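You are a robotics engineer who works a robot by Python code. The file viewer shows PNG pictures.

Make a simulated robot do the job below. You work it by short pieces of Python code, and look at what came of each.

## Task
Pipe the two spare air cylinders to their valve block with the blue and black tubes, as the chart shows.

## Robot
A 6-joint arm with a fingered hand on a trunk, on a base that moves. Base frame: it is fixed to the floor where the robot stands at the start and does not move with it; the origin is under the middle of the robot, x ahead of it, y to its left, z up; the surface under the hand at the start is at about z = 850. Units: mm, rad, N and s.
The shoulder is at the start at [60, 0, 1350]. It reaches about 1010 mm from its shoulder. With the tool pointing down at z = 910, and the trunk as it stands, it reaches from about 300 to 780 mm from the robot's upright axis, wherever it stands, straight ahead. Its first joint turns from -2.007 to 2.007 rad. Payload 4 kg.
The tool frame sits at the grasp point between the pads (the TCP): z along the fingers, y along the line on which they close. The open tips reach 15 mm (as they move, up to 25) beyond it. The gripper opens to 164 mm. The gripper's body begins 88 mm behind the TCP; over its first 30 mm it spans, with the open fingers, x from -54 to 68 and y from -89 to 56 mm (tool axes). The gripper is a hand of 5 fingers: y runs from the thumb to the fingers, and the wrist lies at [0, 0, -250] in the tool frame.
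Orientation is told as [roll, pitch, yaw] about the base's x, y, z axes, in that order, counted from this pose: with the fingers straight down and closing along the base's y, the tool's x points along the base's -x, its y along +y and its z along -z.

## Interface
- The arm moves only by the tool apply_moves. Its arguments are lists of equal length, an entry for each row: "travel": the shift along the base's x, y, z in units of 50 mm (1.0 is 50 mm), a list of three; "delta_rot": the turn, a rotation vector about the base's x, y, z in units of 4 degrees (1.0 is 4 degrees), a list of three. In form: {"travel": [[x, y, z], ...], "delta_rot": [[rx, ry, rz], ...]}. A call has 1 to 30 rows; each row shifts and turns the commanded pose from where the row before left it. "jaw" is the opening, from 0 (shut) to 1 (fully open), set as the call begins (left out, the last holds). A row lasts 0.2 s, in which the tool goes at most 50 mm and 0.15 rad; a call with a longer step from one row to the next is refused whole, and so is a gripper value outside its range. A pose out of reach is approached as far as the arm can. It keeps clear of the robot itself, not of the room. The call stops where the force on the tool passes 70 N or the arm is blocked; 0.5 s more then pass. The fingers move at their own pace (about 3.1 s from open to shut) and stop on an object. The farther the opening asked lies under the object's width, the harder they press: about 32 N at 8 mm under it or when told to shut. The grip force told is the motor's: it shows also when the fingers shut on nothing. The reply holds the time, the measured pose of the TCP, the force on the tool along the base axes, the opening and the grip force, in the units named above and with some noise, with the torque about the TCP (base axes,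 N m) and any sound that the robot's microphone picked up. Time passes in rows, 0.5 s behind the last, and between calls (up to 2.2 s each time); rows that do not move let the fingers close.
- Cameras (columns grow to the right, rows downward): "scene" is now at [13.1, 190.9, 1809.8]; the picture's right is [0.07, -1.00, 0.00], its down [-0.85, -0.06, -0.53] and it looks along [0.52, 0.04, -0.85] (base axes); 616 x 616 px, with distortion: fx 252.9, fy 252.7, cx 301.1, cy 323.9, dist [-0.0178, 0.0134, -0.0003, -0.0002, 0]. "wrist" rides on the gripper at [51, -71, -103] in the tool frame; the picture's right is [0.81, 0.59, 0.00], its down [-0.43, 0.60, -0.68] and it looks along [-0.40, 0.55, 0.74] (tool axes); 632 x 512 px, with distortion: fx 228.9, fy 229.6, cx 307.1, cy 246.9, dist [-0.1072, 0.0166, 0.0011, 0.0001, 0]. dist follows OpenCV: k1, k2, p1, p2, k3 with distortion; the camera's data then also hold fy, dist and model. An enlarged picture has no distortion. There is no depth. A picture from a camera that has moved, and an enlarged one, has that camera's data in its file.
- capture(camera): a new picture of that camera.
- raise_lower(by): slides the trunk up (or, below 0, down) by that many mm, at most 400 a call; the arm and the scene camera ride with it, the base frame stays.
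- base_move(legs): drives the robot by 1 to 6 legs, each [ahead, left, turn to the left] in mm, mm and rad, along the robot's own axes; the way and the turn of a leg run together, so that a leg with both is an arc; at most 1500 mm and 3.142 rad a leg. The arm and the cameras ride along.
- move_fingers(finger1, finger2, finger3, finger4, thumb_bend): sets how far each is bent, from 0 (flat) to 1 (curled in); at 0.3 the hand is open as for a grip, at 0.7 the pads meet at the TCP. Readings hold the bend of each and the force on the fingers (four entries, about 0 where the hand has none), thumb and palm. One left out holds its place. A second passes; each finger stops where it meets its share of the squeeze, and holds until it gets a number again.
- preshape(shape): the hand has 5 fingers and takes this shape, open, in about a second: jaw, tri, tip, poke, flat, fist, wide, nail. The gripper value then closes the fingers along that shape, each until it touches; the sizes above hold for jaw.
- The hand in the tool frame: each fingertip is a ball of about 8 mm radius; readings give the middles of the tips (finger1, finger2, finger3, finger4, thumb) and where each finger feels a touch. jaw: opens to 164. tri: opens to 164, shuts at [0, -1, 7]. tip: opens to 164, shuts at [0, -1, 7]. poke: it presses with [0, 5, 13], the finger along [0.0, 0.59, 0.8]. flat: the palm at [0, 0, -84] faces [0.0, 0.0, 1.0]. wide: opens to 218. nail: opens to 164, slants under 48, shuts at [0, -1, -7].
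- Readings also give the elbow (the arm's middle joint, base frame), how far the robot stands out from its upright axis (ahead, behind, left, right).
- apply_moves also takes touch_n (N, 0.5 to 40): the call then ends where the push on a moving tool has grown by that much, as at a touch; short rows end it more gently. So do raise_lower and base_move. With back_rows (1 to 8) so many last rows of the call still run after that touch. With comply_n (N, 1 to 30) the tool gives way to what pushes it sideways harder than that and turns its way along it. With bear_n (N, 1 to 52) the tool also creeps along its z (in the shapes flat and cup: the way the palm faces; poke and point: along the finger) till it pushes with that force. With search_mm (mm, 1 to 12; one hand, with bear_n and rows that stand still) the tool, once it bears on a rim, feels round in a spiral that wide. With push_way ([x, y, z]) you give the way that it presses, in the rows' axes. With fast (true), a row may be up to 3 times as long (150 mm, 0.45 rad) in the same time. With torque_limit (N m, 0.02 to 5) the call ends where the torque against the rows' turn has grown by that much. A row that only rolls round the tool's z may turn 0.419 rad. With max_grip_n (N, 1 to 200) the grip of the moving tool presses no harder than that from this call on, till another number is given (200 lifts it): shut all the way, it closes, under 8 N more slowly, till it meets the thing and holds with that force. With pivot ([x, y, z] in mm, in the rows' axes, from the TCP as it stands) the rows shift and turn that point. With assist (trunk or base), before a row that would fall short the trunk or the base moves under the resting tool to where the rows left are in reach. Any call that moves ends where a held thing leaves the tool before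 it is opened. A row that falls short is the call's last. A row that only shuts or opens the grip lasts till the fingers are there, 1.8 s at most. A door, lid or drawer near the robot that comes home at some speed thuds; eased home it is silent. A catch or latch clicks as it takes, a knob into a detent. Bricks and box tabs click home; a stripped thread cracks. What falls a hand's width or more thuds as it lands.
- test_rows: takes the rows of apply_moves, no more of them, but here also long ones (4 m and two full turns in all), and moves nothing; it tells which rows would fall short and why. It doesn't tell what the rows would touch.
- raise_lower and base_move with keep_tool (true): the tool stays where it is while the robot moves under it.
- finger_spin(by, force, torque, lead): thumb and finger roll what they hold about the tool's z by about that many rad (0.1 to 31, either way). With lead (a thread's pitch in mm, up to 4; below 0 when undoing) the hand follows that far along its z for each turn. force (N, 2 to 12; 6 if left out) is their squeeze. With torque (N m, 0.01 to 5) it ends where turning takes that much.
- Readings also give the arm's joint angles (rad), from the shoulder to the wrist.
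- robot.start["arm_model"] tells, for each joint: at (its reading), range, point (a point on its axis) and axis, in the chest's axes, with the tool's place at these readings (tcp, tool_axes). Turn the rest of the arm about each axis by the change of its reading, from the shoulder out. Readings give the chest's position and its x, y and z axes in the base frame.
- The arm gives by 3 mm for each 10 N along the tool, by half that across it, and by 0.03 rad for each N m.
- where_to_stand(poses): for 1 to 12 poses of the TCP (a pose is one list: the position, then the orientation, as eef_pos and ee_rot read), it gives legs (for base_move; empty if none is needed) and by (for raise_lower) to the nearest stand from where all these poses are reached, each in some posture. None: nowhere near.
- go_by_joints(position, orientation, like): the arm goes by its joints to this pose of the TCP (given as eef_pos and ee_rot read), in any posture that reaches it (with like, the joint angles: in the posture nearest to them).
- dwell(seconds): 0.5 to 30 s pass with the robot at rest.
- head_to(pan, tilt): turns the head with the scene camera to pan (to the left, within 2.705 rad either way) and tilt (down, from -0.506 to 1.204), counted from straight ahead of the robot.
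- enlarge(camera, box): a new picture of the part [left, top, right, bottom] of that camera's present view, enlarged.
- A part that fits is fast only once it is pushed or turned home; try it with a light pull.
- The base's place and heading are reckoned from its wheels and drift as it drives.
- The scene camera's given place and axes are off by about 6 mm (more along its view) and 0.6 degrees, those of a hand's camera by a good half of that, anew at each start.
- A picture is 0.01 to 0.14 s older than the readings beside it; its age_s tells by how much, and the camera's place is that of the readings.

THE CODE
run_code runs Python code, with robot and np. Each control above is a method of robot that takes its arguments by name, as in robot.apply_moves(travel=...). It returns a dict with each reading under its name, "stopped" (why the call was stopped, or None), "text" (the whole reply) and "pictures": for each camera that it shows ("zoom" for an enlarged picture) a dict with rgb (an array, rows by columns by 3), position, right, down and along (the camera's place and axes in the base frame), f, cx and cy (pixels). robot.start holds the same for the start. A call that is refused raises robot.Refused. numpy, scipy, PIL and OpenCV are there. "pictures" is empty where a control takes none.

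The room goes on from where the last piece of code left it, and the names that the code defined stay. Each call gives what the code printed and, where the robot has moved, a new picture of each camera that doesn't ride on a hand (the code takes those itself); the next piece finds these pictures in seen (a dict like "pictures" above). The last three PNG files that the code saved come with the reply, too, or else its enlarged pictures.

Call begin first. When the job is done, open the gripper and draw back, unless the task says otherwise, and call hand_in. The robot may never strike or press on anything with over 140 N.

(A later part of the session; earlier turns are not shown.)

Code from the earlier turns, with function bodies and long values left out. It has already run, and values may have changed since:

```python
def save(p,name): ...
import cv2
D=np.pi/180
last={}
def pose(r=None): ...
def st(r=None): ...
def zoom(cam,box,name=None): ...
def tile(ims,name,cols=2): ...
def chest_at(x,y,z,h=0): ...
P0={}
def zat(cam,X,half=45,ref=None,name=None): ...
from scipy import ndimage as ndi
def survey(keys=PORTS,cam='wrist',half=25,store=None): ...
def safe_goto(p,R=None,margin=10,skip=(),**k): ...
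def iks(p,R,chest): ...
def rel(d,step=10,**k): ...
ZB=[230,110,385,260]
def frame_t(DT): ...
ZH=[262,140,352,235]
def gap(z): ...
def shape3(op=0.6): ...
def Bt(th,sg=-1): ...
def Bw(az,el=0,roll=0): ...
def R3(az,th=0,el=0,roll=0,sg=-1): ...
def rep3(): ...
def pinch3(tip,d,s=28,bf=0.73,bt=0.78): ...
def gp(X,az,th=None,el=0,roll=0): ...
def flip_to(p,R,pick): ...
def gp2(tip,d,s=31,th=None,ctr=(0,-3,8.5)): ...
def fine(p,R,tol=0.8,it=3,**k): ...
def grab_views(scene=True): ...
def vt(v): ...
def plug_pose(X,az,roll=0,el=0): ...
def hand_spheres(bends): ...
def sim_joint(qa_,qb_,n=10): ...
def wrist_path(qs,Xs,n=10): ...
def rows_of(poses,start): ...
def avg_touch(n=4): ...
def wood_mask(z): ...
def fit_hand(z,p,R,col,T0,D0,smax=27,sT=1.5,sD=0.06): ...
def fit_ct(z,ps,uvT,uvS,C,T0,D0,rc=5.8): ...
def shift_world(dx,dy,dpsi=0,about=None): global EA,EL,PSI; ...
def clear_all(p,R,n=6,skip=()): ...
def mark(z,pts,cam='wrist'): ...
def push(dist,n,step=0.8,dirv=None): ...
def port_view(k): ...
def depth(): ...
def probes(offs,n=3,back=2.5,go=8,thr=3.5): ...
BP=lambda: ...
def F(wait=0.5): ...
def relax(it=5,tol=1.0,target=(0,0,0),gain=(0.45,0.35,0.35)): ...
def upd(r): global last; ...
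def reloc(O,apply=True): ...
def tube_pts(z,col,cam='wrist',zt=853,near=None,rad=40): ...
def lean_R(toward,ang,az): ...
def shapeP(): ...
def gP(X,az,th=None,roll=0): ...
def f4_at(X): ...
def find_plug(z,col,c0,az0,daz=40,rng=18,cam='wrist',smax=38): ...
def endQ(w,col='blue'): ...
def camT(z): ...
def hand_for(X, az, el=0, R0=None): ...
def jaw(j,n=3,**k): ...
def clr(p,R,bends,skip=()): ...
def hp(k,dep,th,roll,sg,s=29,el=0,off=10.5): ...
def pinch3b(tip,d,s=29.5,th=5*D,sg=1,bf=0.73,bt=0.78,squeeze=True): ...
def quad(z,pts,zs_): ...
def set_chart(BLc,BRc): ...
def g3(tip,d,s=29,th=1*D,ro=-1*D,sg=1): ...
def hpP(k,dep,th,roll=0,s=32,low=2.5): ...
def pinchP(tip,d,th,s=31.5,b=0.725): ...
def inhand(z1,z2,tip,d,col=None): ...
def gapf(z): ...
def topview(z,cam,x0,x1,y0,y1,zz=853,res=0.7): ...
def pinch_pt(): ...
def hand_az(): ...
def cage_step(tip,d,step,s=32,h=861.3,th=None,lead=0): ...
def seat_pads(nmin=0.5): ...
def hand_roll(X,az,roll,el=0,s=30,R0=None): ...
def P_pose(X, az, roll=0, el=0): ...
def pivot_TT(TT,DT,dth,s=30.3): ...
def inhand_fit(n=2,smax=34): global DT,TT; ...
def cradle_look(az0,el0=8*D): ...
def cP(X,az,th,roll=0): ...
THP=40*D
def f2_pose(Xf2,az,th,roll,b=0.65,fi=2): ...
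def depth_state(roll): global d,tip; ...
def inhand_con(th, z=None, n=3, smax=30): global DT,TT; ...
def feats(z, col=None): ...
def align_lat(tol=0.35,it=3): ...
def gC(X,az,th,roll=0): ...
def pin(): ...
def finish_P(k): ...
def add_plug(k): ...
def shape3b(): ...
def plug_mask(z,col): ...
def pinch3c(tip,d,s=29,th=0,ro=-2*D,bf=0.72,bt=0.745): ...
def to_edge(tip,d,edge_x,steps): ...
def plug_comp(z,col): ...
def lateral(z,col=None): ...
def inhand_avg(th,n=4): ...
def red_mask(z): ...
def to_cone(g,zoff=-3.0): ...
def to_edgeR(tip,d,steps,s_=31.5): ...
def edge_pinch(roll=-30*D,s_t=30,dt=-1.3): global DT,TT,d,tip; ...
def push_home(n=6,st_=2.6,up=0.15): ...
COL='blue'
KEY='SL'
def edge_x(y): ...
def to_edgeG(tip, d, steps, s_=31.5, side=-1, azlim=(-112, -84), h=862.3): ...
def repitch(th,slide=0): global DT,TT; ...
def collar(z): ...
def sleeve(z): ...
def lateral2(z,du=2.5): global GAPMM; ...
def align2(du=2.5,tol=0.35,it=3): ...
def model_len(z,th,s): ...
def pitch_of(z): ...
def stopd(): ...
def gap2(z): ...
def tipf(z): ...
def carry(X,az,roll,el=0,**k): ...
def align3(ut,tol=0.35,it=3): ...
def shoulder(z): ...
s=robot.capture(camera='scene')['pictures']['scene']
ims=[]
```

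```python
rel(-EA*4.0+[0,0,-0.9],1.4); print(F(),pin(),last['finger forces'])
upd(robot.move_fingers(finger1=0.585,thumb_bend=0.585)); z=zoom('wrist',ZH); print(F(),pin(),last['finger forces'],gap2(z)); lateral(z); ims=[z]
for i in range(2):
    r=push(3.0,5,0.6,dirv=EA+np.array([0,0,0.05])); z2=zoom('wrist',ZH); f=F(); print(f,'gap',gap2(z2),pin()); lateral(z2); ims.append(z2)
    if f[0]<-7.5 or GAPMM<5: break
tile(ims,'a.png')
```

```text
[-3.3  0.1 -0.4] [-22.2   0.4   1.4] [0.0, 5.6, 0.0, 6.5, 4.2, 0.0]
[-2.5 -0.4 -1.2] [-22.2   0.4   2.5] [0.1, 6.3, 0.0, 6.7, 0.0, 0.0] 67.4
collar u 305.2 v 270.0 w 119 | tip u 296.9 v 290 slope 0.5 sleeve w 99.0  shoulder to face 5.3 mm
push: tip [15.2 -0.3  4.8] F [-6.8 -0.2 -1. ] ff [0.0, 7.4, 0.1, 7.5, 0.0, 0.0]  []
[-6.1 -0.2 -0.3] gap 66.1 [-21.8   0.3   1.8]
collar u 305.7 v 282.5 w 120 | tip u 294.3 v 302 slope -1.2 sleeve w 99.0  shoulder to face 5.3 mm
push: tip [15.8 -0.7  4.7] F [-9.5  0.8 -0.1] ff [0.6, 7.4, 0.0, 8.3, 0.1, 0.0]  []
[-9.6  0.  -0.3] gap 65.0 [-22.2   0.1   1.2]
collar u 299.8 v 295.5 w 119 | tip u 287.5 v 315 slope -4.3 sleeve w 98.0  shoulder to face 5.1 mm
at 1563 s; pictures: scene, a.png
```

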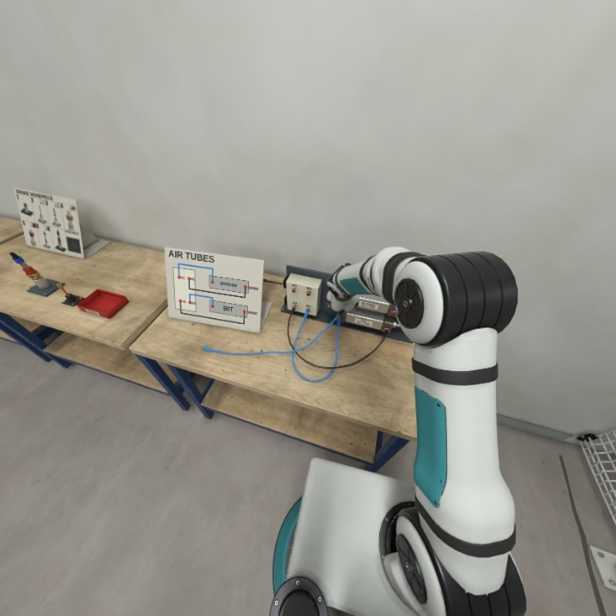

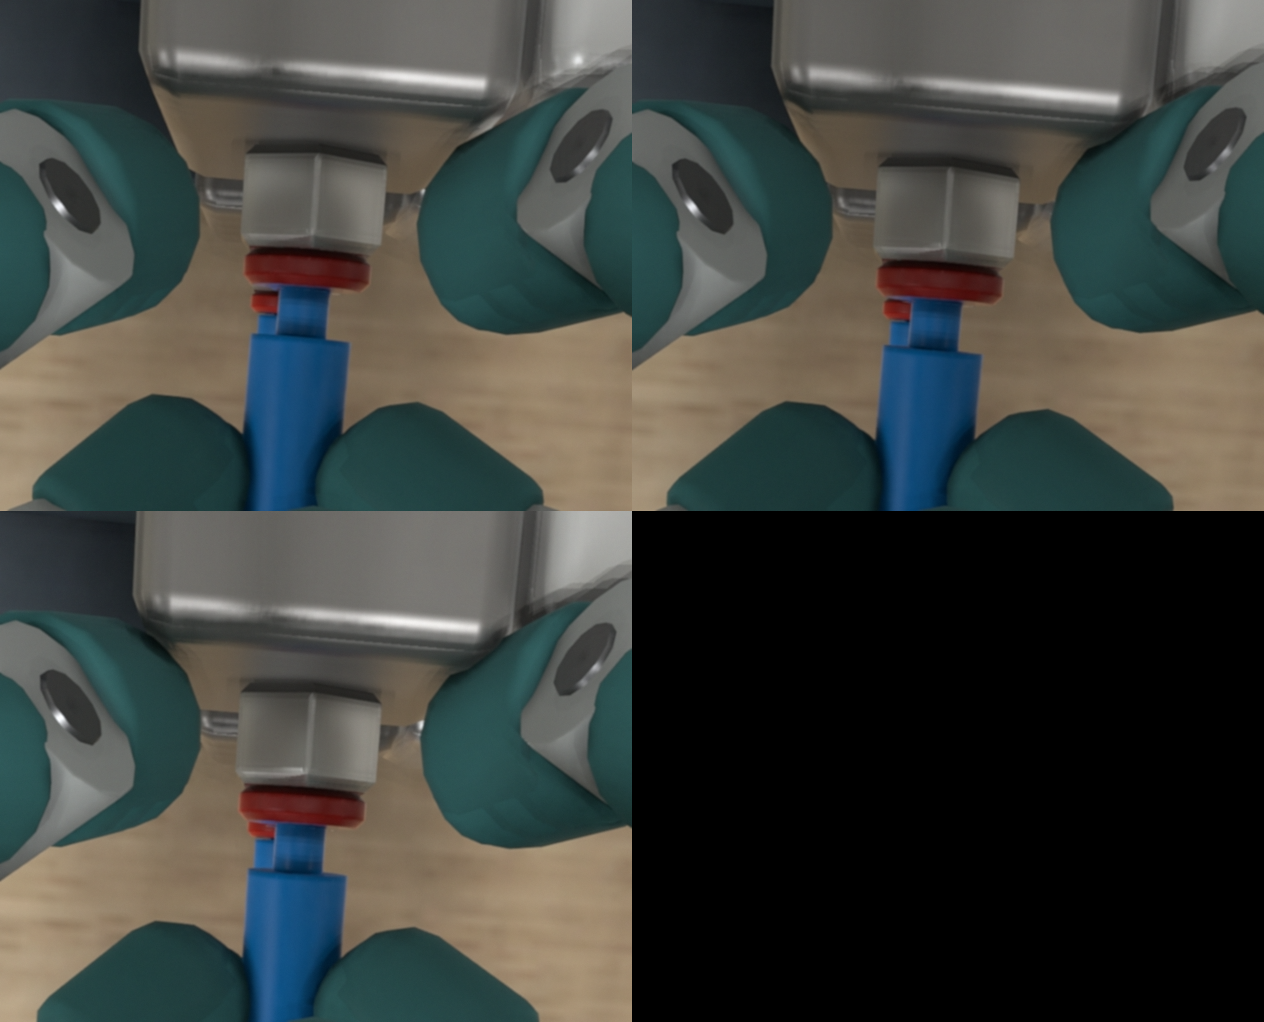

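```python
ims=to_cone(5.5,zoff=-2.6)
lateral(ims[1])
s=robot.capture(camera='scene')['pictures']['scene']; ims.append(zat('scene',P0['SL']-EA*30,22,s))
tile(ims,'a.png')
```

```text
F [-9.3  0.1 -0.4] depth 15.9
F [-4.1 -1.  -0.5] depth 15.5
F [-1.4  0.3 -1.6] depth 12.8
F [-1.8  0.6 -0.6] depth 12.8
pinch [-22.4   0.8   1.7]
pads [-36.8   0.8  -3.2] [ 0.4 -0.2  0.1] [-0.469, 0.559, 0.0, 1.876, -1.492, 0.361, -1.868]
collar u 325.1 v 156.0 w 126 | tip u 324.9 v 176 slope 0.7 sleeve w 102.0  shoulder to face 3.9 mm
at 1571 s; pictures: scene, a.png
```

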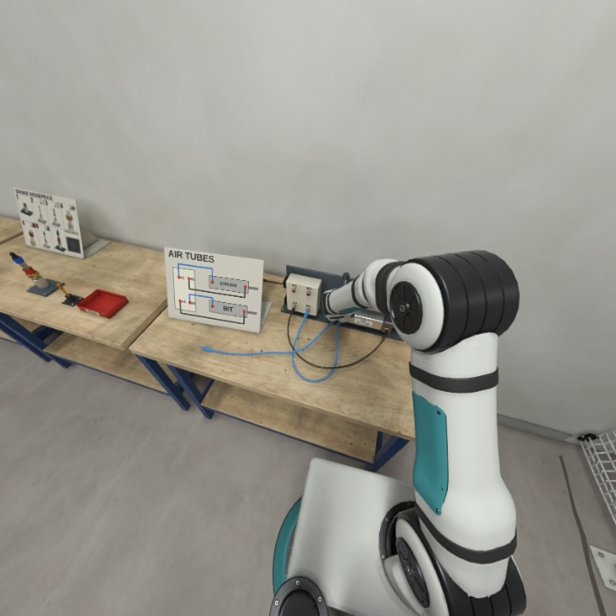

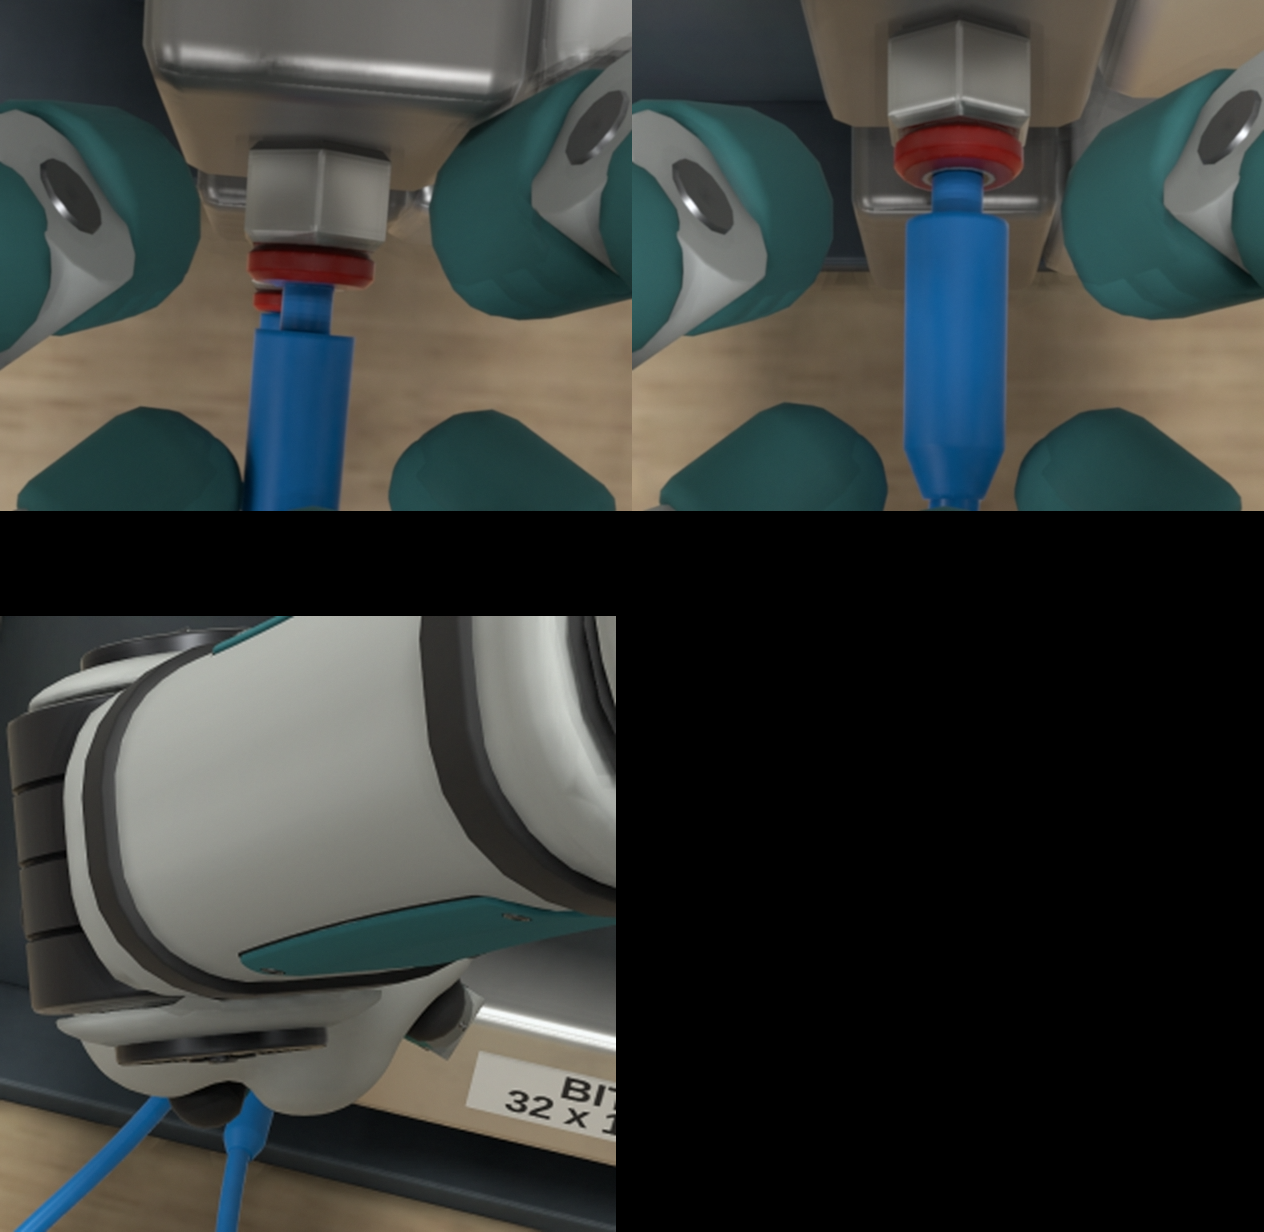

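```python
rel([0,0,0.6],1)
upd(robot.move_fingers(finger2=0.772,finger4=0.772)); print(pin(),F(),last['finger forces'],BP()@(pinch_pt()-P0[KEY])); z=zoom('wrist',ZH)
snap,ims=push_home(n=7,up=0.2); print(snap)
tile([cv2.resize(z['rgb'],None,fx=0.6,fy=0.6)]+ims,'a.png',3)
```

```text
[-35.1   0.9   1.3] [-3.1  0.3 -0.1] [0.1, 7.8, 0.1, 8.3, 0.0, 0.0] [-37.2   0.5   0.3]
push: tip [-0.3  0.7  5.4] F [-6.4 -0.7  0.1] ff [0.0, 9.3, 0.0, 9.2, 0.1, 0.1]  []
  F [-6.5 -0.3  0.1] [0.0, 9.3, 0.0, 9.3, 0.0, 0.0] pinch [-33.2   0.5   0.6] pads [-35.7  -0.   -0.4] gap 49.5
push: tip [0.8 1.3 6.6] F [-10.2   0.9  -1. ] ff [0.1, 11.0, 0.0, 10.9, 0.1, 0.0]  []
  F [-10.2   0.    0.2] [0.1, 11.0, 0.0, 11.1, 0.1, 0.0] pinch [-33.1   0.8   1.1] pads [-35.    0.9   0.2] gap 51.8
push: tip [1.3 1.4 8.2] F [-13.4  -0.7   0.1] ff [0.0, 12.2, 0.0, 11.3, 0.1, 0.0]  []
  F [-12.9  -0.3  -0.9] [0.1, 12.1, 0.0, 11.4, 0.1, 0.0] pinch [-33.7   1.    1.9] pads [-36.    1.7   1.1] gap 55.8
push: tip [3.6 2.3 7.5] F [-14.1  -0.   -0.1] ff [0.0, 12.4, 0.1, 12.3, 0.0, 0.0]  []
  F [-14.5  -0.3  -0.3] [0.0, 12.7, 0.0, 12.3, 0.0, 0.1] pinch [-32.    1.7   0.5] pads [-33.4   2.5  -0.7] gap 59.8
   >> ['heard: snap']
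push: tip [7.4 1.5 6.4] F [-11.9   0.1  -0.5] ff [0.0, 10.5, 0.0, 11.0, 0.0, 0.0]  ['heard: snap']
  F [-12.    0.   -0.3] [0.0, 10.4, 0.0, 11.0, 0.0, 0.0] pinch [-27.8   1.2  -0.9] pads [-29.7   1.7  -1.4] gap 59.0
True
at 1583 s; pictures: scene, a.png
```

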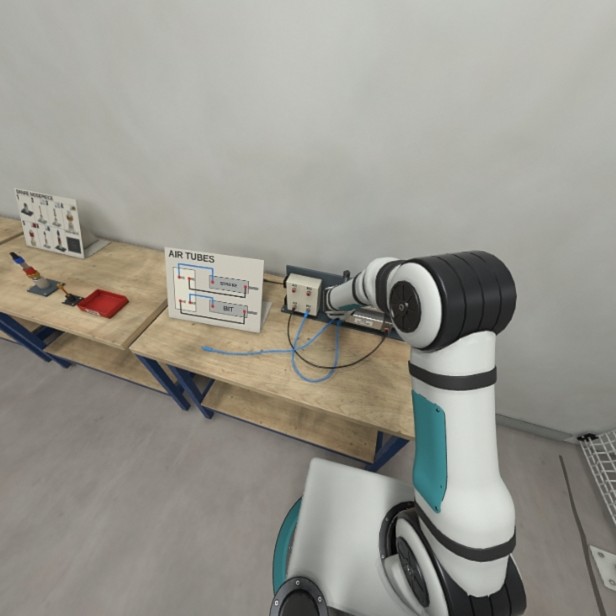

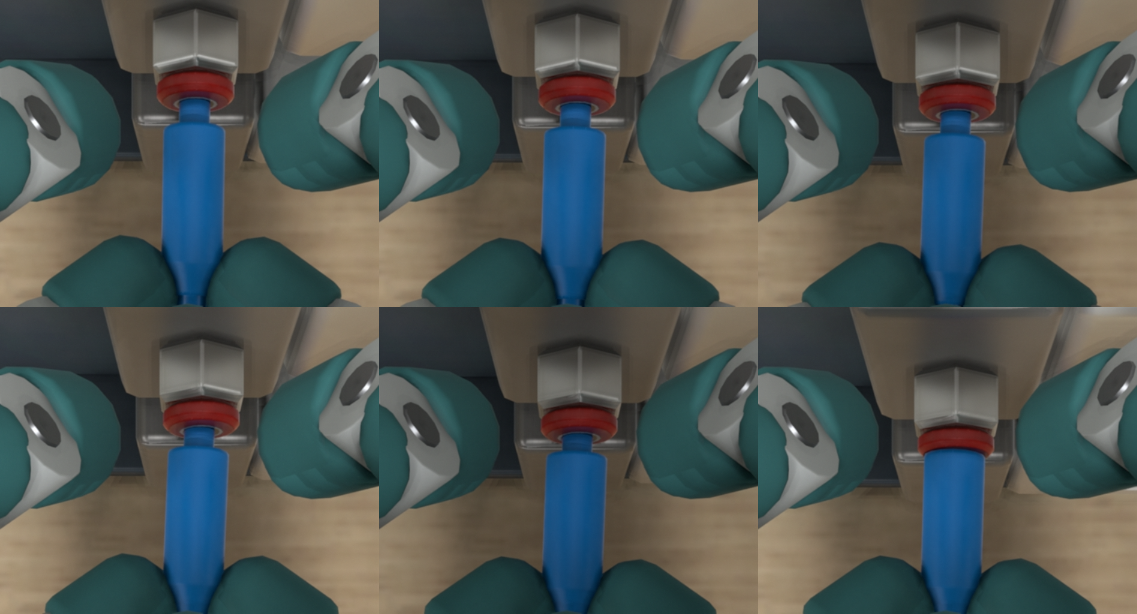

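```python
ims=finish_P(KEY); add_plug(KEY)
p,R=pose(); safe_goto(p-EA*60+[0,0,50],R,margin=3); safe_goto(*gP([430,-200,1080],-30*D,36*D)); st()
s=robot.capture(camera='scene')['pictures']['scene']
z=zat('scene',[480,250,853],120,s)
tv=topview(z,'scene',270,690,-150,700,res=0.8)
tile(ims,'a.png'); tile([tv],'b.png',1); save(z,'c.png')
```

```text
F [-11.7  -0.1  -0.4] depth 7.5
F [-6.  -0.3 -2. ] depth 5.9
F [-1.6 -1.4 -2.9] depth 4.2
F [-1.4 -0.8 -1.8] depth 3.9
pads [-32.1   0.5  -1. ]
clear (5.2, 'cyl', 'f1.2')
grip [-21.9   0.5   0.5] [-2.5  0.1  0.3] [0.1, 8.3, 0.1, 7.7, 0.0, 0.0]
pull [ 1.9  0.3 -0.1] [-24.1   0.7   0.9]
pull [ 5.3  0.2 -0.3] [-24.2   1.2   0.7]
F [ 5.5 -0.  -0.3] depth 9.0
F [ 1.5 -0.1 -0.1] depth 9.4
pos [428.6, -198.9, 1089.5] rot [-0.537, 0.356, 1.572] F [-0.5, 0.2, 1.1] op 25.2 g 0.0 ff [0.0, 0.0, 0.0, 0.0, 0.0, 0.1] q [-0.099, -0.084, 0.0, 2.494, -1.089, 0.405, -2.182]
at 1602 s; pictures: scene, a.png, b.png, c.png
```

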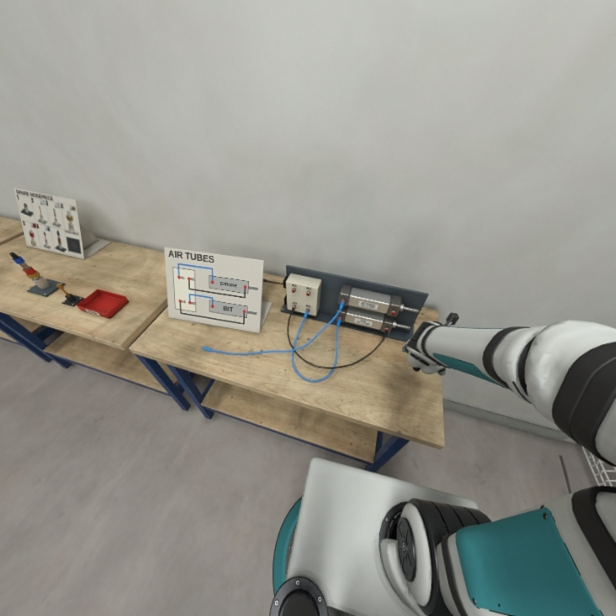

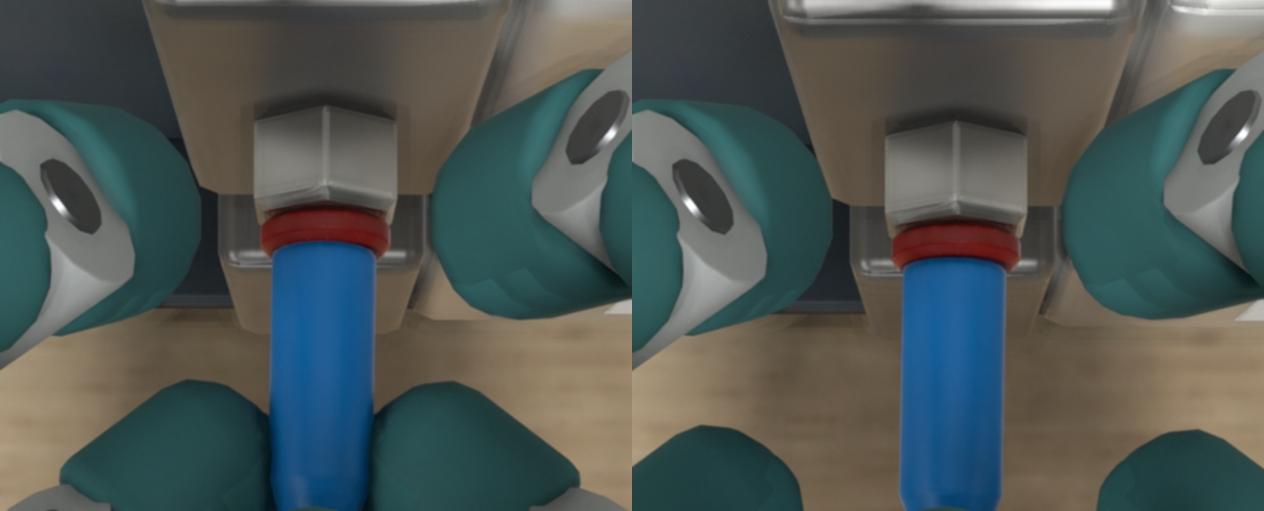

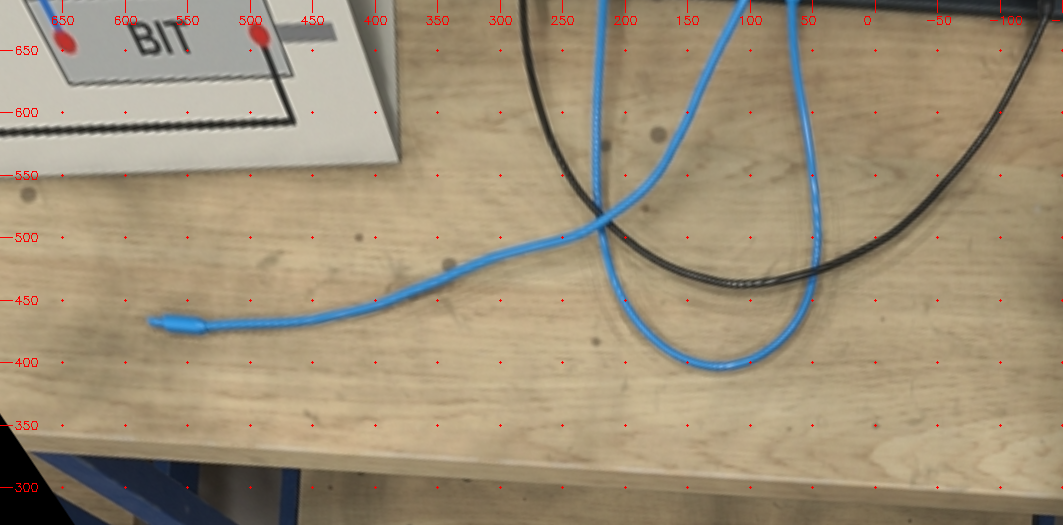

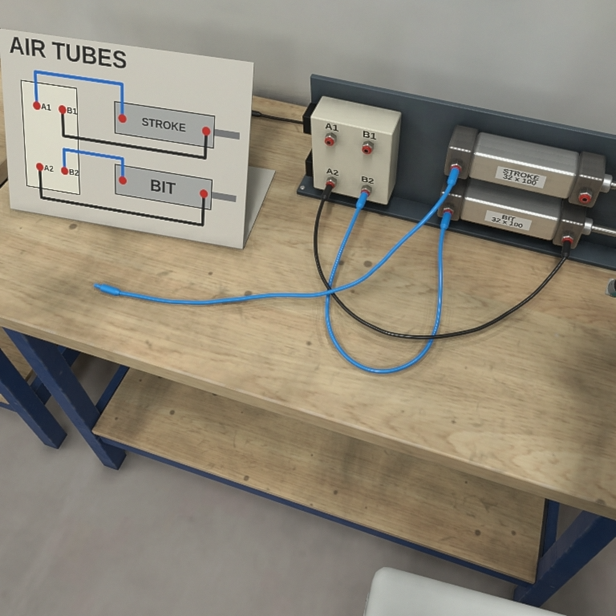

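```python
KEY='A1'
c0=np.array(last['chest position']); print(c0)
for y,cz in ((410,1250),(410,1150),(500,1250),(500,1150),(600,1250),(600,1150),(700,1200)):
    c2=chest_at(c0[0],y,cz)
    for nm,(p,R) in dict(cage=gP([430,550,862],88*D,THP),edge=f2_pose([355,520,862.3],103*D,THP,-30*D,fi=2),mid=gP([450,380,960],45*D,37*D),first=gP(P0['A1']-EA*40,PSI,33*D),cone=gC(P0['A1']-EA*36,PSI,43*D)).items():
        print(y,cz,nm,np.round(iks(p,R,c2),2).tolist())
```

```text
[ -66.3 -157.6 1212.8]
410 1250 cage [[0.05, 0.88, 2.02, 1.28, 0.74, -0.26], [0.05, 0.88, 2.02, -1.87, -0.74, 2.88]]
410 1250 edge [[0.25, 0.92, 2.34, 1.74, 0.86, -1.52], [0.25, 0.92, 2.34, -1.41, -0.86, 1.63]]
410 1250 mid [[0.37, 0.52, 2.29, 1.52, 0.58, -0.06]]
410 1250 first [[0.27, 0.6, 1.85, -2.46, -0.17, -1.47], [0.27, 0.59, 1.85, 0.68, 0.17, 1.67]]
410 1250 cone [[0.28, 0.6, 1.96, 2.37, 0.2, -0.02]]
410 1150 cage [[0.05, 0.62, 2.12, 1.11, 0.8, -0.04]]
410 1150 edge [[0.25, 0.57, 2.49, 1.56, 0.84, -1.25], [0.25, 0.57, 2.49, -1.58, -0.84, 1.89]]
410 1150 mid [[0.37, 0.24, 2.32, -1.98, -0.64, -2.78], [0.37, 0.24, 2.32, 1.16, 0.64, 0.37]]
410 1150 first [[0.27, 0.42, 1.82, -2.83, -0.35, -1.09], [0.27, 0.42, 1.82, 0.31, 0.35, 2.05]]
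410 1150 cone [[0.28, 0.39, 1.95, -1.96, -0.15, -1.96], [0.28, 0.39, 1.95, 1.18, 0.15, 1.18]]
500 1250 cage [[0.25, 0.9, 1.97, 1.07, 0.79, -0.25], [0.25, 0.9, 1.97, -2.07, -0.79, 2.89]]
500 1250 edge [[0.52, 0.92, 2.26, 1.4, 0.84, -1.41], [0.52, 0.92, 2.26, -1.75, -0.84, 1.74]]
500 1250 mid [[0.58, 0.58, 2.17, 1.25, 0.67, 0.03]]
500 1250 first [[0.43, 0.66, 1.73, -2.38, -0.28, -1.67], [0.43, 0.66, 1.74, 0.76, 0.28, 1.47]]
500 1250 cone [[0.45, 0.66, 1.84, -1.31, -0.26, -2.75], [0.45, 0.66, 1.84, 1.83, 0.26, 0.39]]
500 1150 cage [[0.25, 0.64, 2.07, 0.95, 0.88, -0.07]]
500 1150 edge [[0.52, 0.59, 2.4, 1.24, 0.89, -1.17], [0.52, 0.59, 2.4, -1.9, -0.89, 1.97]]
500 1150 mid [[0.58, 0.32, 2.19, -2.13, -0.77, -2.8], [0.58, 0.32, 2.19, 1.01, 0.77, 0.34]]
500 1150 first [[0.43, 0.49, 1.71, -2.68, -0.43, -1.36], [0.43, 0.49, 1.71, 0.46, 0.43, 1.79]]
500 1150 cone [[0.45, 0.47, 1.84, -2.02, -0.28, -2.02], [0.45, 0.47, 1.84, 1.12, 0.28, 1.12]]
600 1250 cage [[0.46, 0.94, 1.86, 0.86, 0.89, -0.22], [0.46, 0.94, 1.86, -2.29, -0.89, 2.92]]
600 1250 edge [[0.74, 0.95, 2.1, 1.06, 0.89, -1.24], [0.74, 0.95, 2.1, -2.08, -0.89, 1.9]]
600 1250 mid [[0.75, 0.67, 1.97, 1.02, 0.78, 0.13]]
600 1250 first [[0.58, 0.77, 1.54, -2.43, -0.41, -1.74], [0.58, 0.76, 1.54, 0.71, 0.41, 1.41]]
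600 1250 cone [[0.61, 0.76, 1.65, -1.73, -0.36, -2.44], [0.61, 0.76, 1.65, 1.41, 0.36, 0.7]]
600 1150 cage [[0.46, 0.69, 1.96, 0.78, 0.99, -0.08]]
600 1150 edge [[0.74, 0.65, 2.22, 0.96, 0.98, -1.07], [0.74, 0.65, 2.22, -2.18, -0.98, 2.07]]
600 1150 mid [[0.75, 0.45, 1.99, -2.27, -0.9, -2.8], [0.75, 0.45, 1.99, 0.88, 0.9, 0.34]]
600 1150 first [[0.58, 0.61, 1.51, -2.62, -0.56, -1.52], [0.58, 0.61, 1.51, 0.52, 0.56, 1.63]]
600 1150 cone [[0.61, 0.58, 1.65, -2.14, -0.42, -2.0], [0.61, 0.58, 1.65, 1.01, 0.42, 1.14]]
700 1200 cage [[0.63, 0.89, 1.73, 0.66, 1.06, -0.14]]
700 1200 edge [[0.9, 0.87, 1.94, 0.79, 1.05, -1.05], [0.9, 0.87, 1.94, -2.35, -1.05, 2.09]]
700 1200 mid [[0.88, 0.7, 1.72, -2.33, -0.97, -2.85], [0.88, 0.7, 1.72, 0.81, 0.97, 0.29]]
700 1200 first [[0.71, 0.84, 1.25, -2.57, -0.64, -1.65], [0.71, 0.84, 1.25, 0.57, 0.64, 1.49]]
700 1200 cone [[0.74, 0.82, 1.39, -2.15, -0.53, -2.07], [0.74, 0.82, 1.39, 0.99, 0.53, 1.07]]
at 1602 s; pictures: none, as the robot has not moved
```

```python
p,R=pose(); safe_goto(p+[-40,40,10],R)
upd(robot.base_move(legs=[[0,718,0]])); print(last['stopped'],last['robot x, y, heading']); st()
upd(robot.head_to(pan=-0.25,tilt=0.85))
s=robot.capture(camera='scene')['pictures']['scene']; save(s,'a.png')
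O=[]; print(survey(keys=['A1','B1','SR'],cam='scene',half=12,store=O)); reloc(O,apply=False)
```

```text
NOT MOVED: would fall short: row 1 (row 1: joint 3 at its end (1 is at the shoulder); short by 7.0 mm and 0.0 rad; the last pose is in reach with the trunk moved by -50.0 mm; with assist the robot looks for a place from which the rows are in reach)
fingertips at the last pose, as now bent (base frame): [[402.0, -191.0, 1108.0], [374.0, -180.0, 1087.0], [379.0, -154.0, 1148.0], [399.0, -137.0, 1087.0], [422.0, -155.0, 1109.0]]
None [-68.8, 566.5, 0.007]
pos [425.9, 523.6, 1088.5] rot [-0.537, 0.356, 1.57] F [0.0, -0.5, -1.7] op 25.2 g 0.0 ff [0.0, 0.1, 0.0, 0.1, 0.0, 0.0] q [-0.099, -0.084, 0.0, 2.496, -1.094, 0.403, -2.176] 
[]
reloc [0. 0. 0. 0.] res []
at 1608 s; pictures: scene, a.png
```

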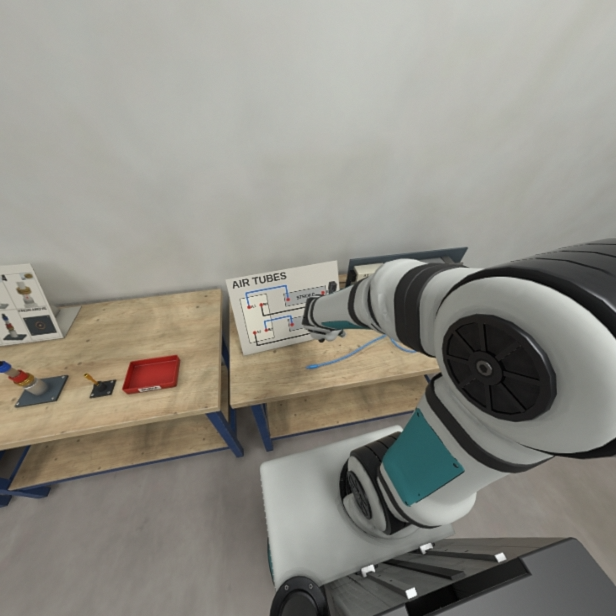

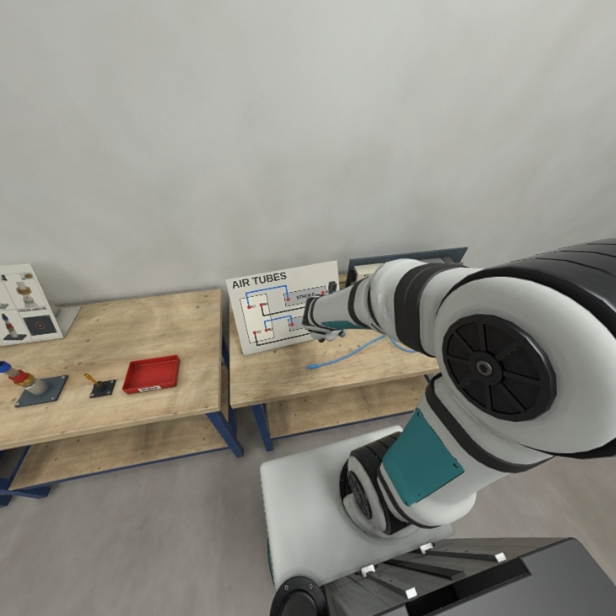

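```python
for az,th in ((-50,10),(-120,5),(-190,5),(-255,15)):
    r=safe_goto(*gP([350,400,1030],az*D,th*D),step=40,astep=0.14); print(np.round(last['joint angles'],2))
    if r is None: break
upd(robot.raise_lower(by=-30,keep_tool=True))
r=safe_goto(*gP([380,720,1010],95*D,36*D)); st()
O=[]; print(survey(keys=['A1','B1','SR'],cam='scene',half=12,store=O)); reloc(O,apply=False)
```

```text
NOT MOVED: would fall short: row 2 (row 2: joint 6 at its end (1 is at the shoulder); short by 30.0 mm and 0.105 rad; the last pose is in reach with the trunk moved by 100.0 mm; with assist the robot looks for a place from which the rows are in reach)
fingertips at the last pose, as now bent (base frame): [[354.0, 363.0, 1035.0], [328.0, 387.0, 1029.0], [359.0, 389.0, 1087.0], [366.0, 419.0, 1029.0], [386.0, 389.0, 1036.0]]
[-0.1 -0.1  0.   2.5 -1.1  0.4 -2.2]
NOT MOVED: would fall short: row 2, 3, 4, 5, 6, 7, 8 (row 2: joint 3, 6 at its end (1 is at the shoulder); short by 12.0 mm and 0.14 rad; another posture of the arm reaches the last pose; with assist the robot looks for a place from which the rows are in reach)
fingertips at the last pose, as now bent (base frame): [[398.0, 747.0, 1028.0], [405.0, 718.0, 1007.0], [381.0, 707.0, 1067.0], [356.0, 714.0, 1007.0], [358.0, 743.0, 1029.0]]
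pos [426.7, 524.1, 1088.0] rot [-0.538, 0.354, 1.571] F [0.5, 0.4, 0.0] op 25.2 g 0.0 ff [0.0, 0.0, 0.0, 0.0, 0.0, 0.1] q [-0.101, -0.152, 0.0, 2.471, -0.922, 0.454, -2.365] 
['A1', 'SR']
reloc [ 3.1  7.1  0.6 -0. ] res [-0.3 -0.2  0.4  0.1]
at 1609 s; pictures: scene, 2514_zoom.png, 2515_zoom.png
```

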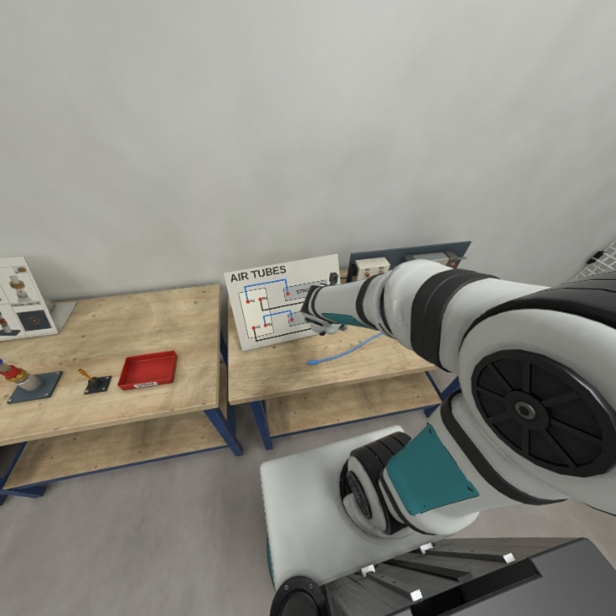

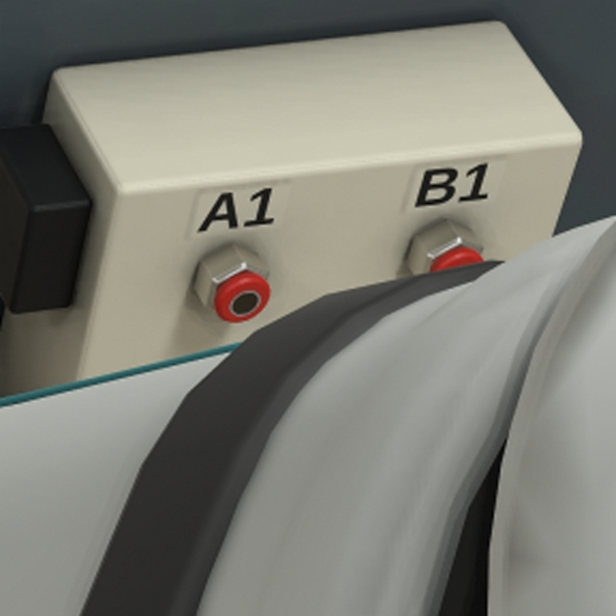

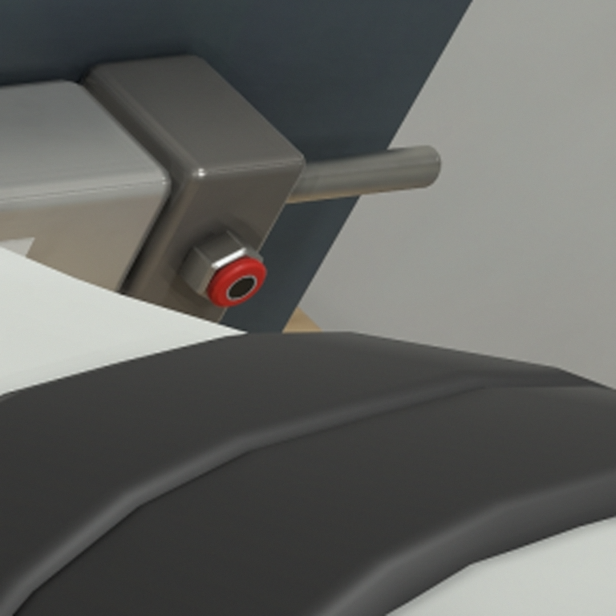

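```python
reloc(O)
for X,az,th in (([400,530,1050],-75,25),([360,530,1030],-130,8),([360,530,1030],-195,5),([380,560,1020],-255,15),([385,720,1010],95,36)):
    r=safe_goto(*gP(X,az*D,th*D),step=40,astep=0.14); print(np.round(last['joint angles'],2))
    if r is None: break
O=[]; print(survey(keys=['A1','B1','SR'],cam='scene',half=12,store=O)); reloc(O,apply=False)
save(robot.capture(camera='wrist')['pictures']['wrist'],'a.png')
```

```text
reloc [ 3.1  7.1  0.6 -0. ] res [-0.3 -0.2  0.4  0.1]
[-0.2  0.1  0.   2.2 -0.6  0.9 -1.9]
[ 0.   0.1  0.   2.2 -0.1  0.9 -1.4]
[ 0.1  0.1  0.   2.2  0.   0.9 -0.5]
[0.2 0.1 0.  2.2 0.3 0.9 0.3]
[-0.   0.2  0.   2.2  0.8  0.9  0.3]
[]
reloc [0. 0. 0. 0.] res []
at 1618 s; pictures: scene, a.png
```

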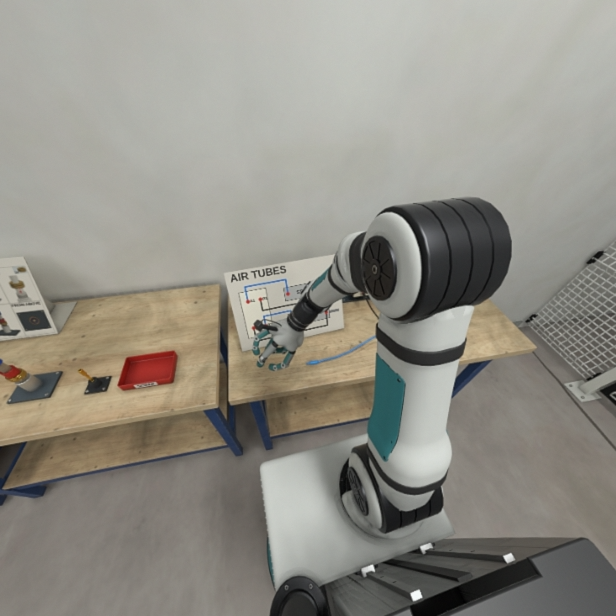

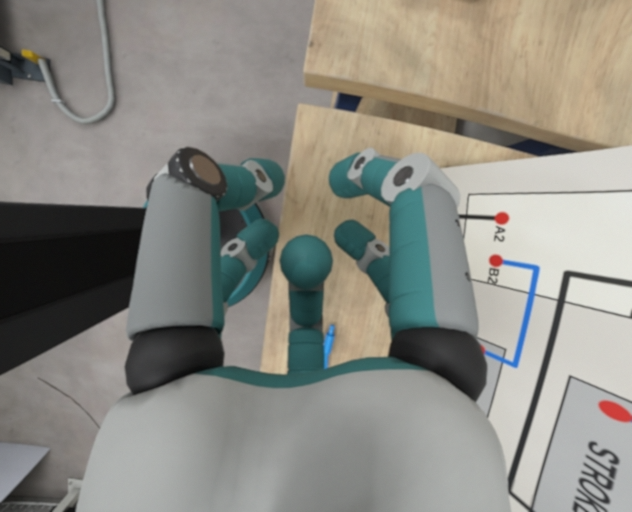

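```python
safe_goto(*gP([400,480,1000],80*D,36*D)); safe_goto(*gP([470,330,1020],35*D,35*D)); print(np.round(last['joint angles'],2))
O=[]
for off in ([-110,0,20],[-70,20,5],[-70,-25,5]):
    safe_goto(*gP(P0['A1']+BP().T@np.array(off,float),PSI,33*D)); print(survey(keys=['A1','B1'],store=O),np.round(last['joint angles'],2))
reloc(O)
w0=robot.capture(camera='wrist')['pictures']['wrist']
safe_goto(*gP([470,330,1020],35*D,35*D)); safe_goto(*gP([420,520,960],80*D,38*D)); safe_goto(*gP([432,556,905],87*D,THP)); st()
z=zoom('wrist',ZB); tip,d,im=find_plug(z,COL,[434,562,856],87*D,daz=15,rng=18)
tile([w0,im[0]],'a.png')
```

```text
[0.7 0.4 0.  2.  0.8 0.8 0.6]
['A1', 'B1'] [0.6 0.4 0.  1.8 0.7 0.4 1.5]
['A1', 'B1'] [0.5 0.5 0.  1.8 0.6 0.4 1.6]
['A1', 'B1'] [0.6 0.6 0.  1.7 0.6 0.5 1.5]
reloc [ 0.6  0.7  2.9 -0.4] res [-0.3 -0.3  1.3  0.9 -0.4 -0.3  1.7  1.2 -1.9 -1.4 -0.3  0.1]
pos [431.2, 553.2, 913.5] rot [-0.601, 0.384, -2.692] F [0.2, -0.2, 0.5] op 25.2 g 0.0 ff [0.0, 0.1, 0.1, 0.0, 0.1, 0.0] q [0.386, 0.632, 0.0, 2.021, 0.843, 0.955, -0.049] 
search score 0.58 plug tip [433.9 583.6 856. ] az 85.2 el -0.0 med res 0.06 n 51
at 1631 s; pictures: scene, a.png
```

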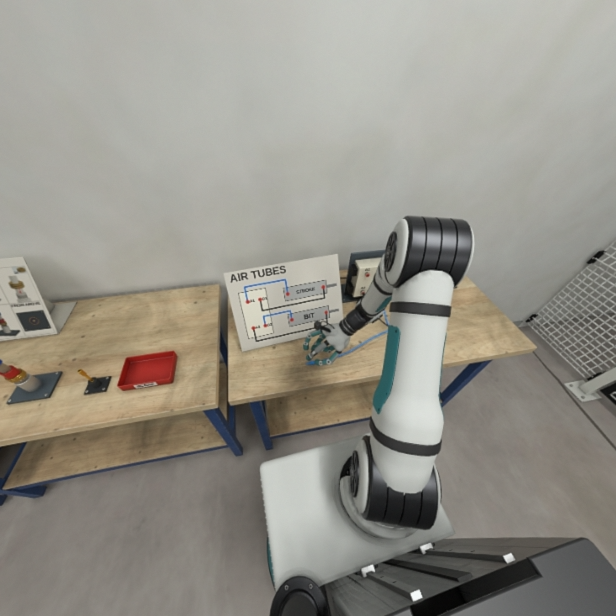

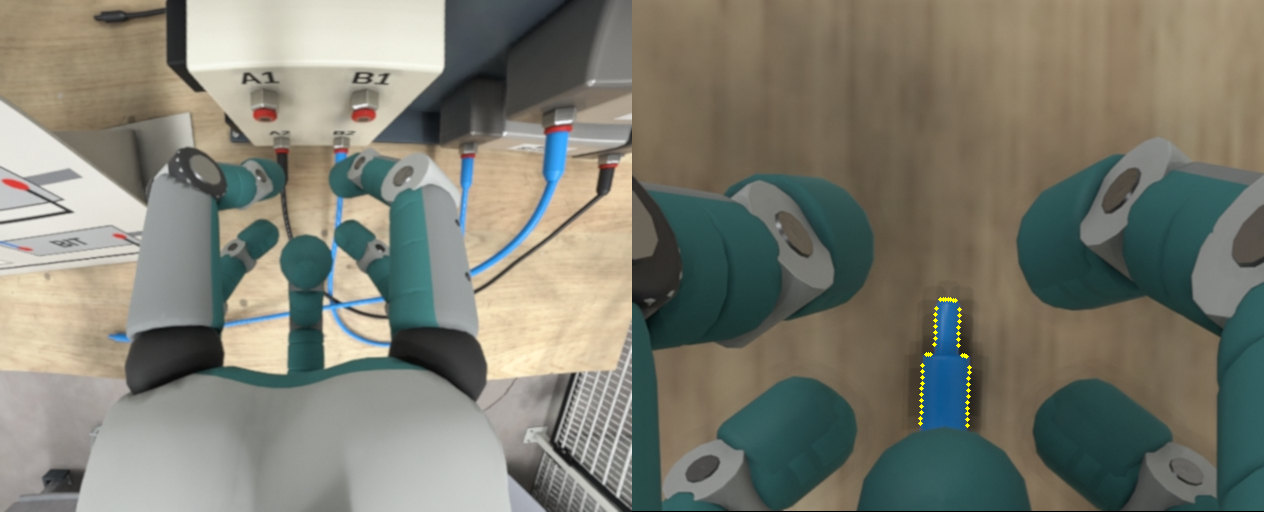

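```python
upd(robot.move_fingers(finger2=0.65,finger4=0.65))
ims=[]
p1,R1=gP(tip-d*34+[0,0,20],np.arctan2(d[1],d[0]),THP); fine(p1,R1,it=2)
for i,stp in enumerate((1,14,14,14,14,14,14,14)):
    az=np.arctan2(d[1],d[0]); s_=34.5+np.clip((az/D-90)*0.7,-3,7)
    if (tip-d*31)[0]<372: break
    o=cage_step(tip,d,stp,s=s_,h=862.3)
    if o is None: break
    tip,d,im=o; ims.append(cv2.resize(im,None,fx=0.55,fy=0.55))
    if abs(np.arctan2(d[1],d[0])/D-90)>18: break
tile(ims,'a.png',3)
```

```text
search score 0.26 plug tip [434.8 583.4 856. ] az 84.9 el 0.0 med res 0.05 n 55
   pads [430.2 550.1 860.8] ff [0.1, 0.0, 0.0, 0.1, 0.1, 0.0] s 33.6 off -1.6 clr (80.4, 'chart', 'f2.0')
search score 0.58 plug tip [419.3 582.2 856. ] az 95.7 el -0.0 med res 0.07 n 46
   pads [417.8 552.7 860.9] ff [0.0, 0.1, 0.0, 0.0, 0.0, 0.0] s 29.3 off -4.4 clr (86.3, 'chart', 'f2.0')
search score 0.50 plug tip [405.5 578.5 856. ] az 101.6 el 0.0 med res 0.04 n 56
   pads [409.1 541.5 861.2] ff [0.1, 0.1, 0.0, 0.0, 0.1, 0.0] s 37.0 off -3.9 clr (92.5, 'chart', 'f2.0')
search score 0.49 plug tip [396.  571.8 856. ] az 104.9 el 0.0 med res 0.10 n 56
   pads [401.8 533.9 860.7] ff [0.1, 0.2, 0.1, 0.1, 0.0, 0.1] s 38.1 off -4.1 clr (95.4, 'chart', 'f2.0')
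search score 0.50 plug tip [386.6 566.3 856. ] az 106.3 el 0.0 med res 0.11 n 57
   pads [393.2 525.8 861.9] ff [0.1, 0.1, 0.0, 0.0, 0.0, 0.0] s 40.7 off -5.1 clr (100.9, 'chart', 'f2.0')
search score 0.52 plug tip [377.2 562.1 856. ] az 108.9 el 0.0 med res 0.08 n 58
   pads [386.2 520.9 859.5] ff [0.0, 0.1, 0.0, 0.1, 0.0, 0.0] s 41.9 off -4.9 clr (108.2, 'chart', 'f2.0')
at 1641 s; pictures: scene, a.png
```

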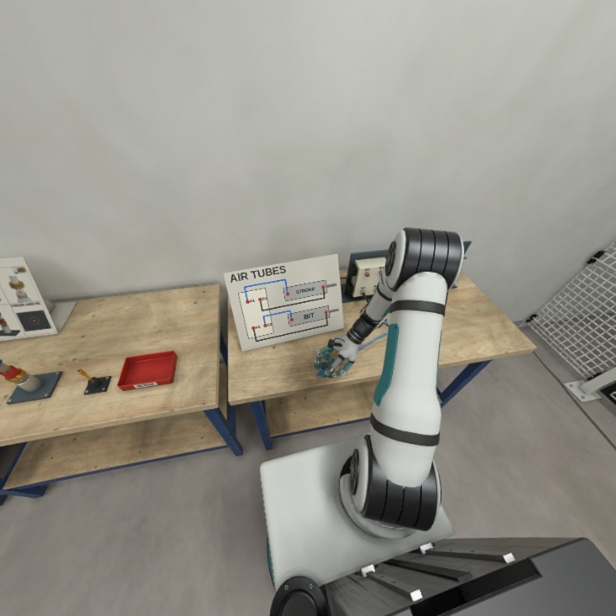

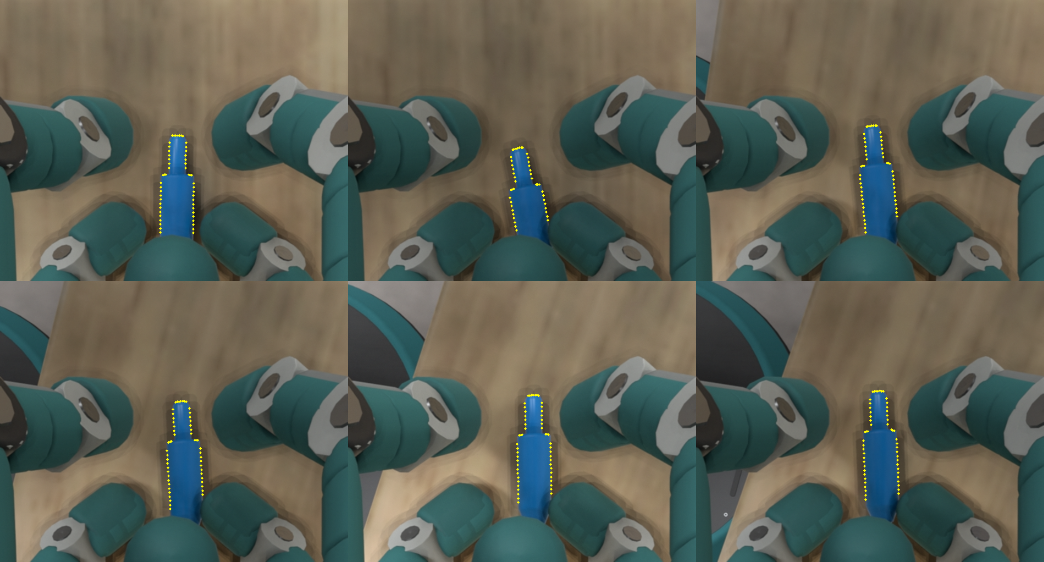

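```python
rel([2,0,0],2); rel([0,0,25],6)
safe_goto(*gP([410,450,920],103*D,THP)); upd(robot.move_fingers(finger2=0.58,finger4=0.58))
z=zoom('wrist',[190,60,430,300]); tv=topview(z,'wrist',320,480,400,600,zz=853,res=0.35)
tile([z,tv],'a.png')
```

```text
at 1645 s; pictures: scene, a.png
```

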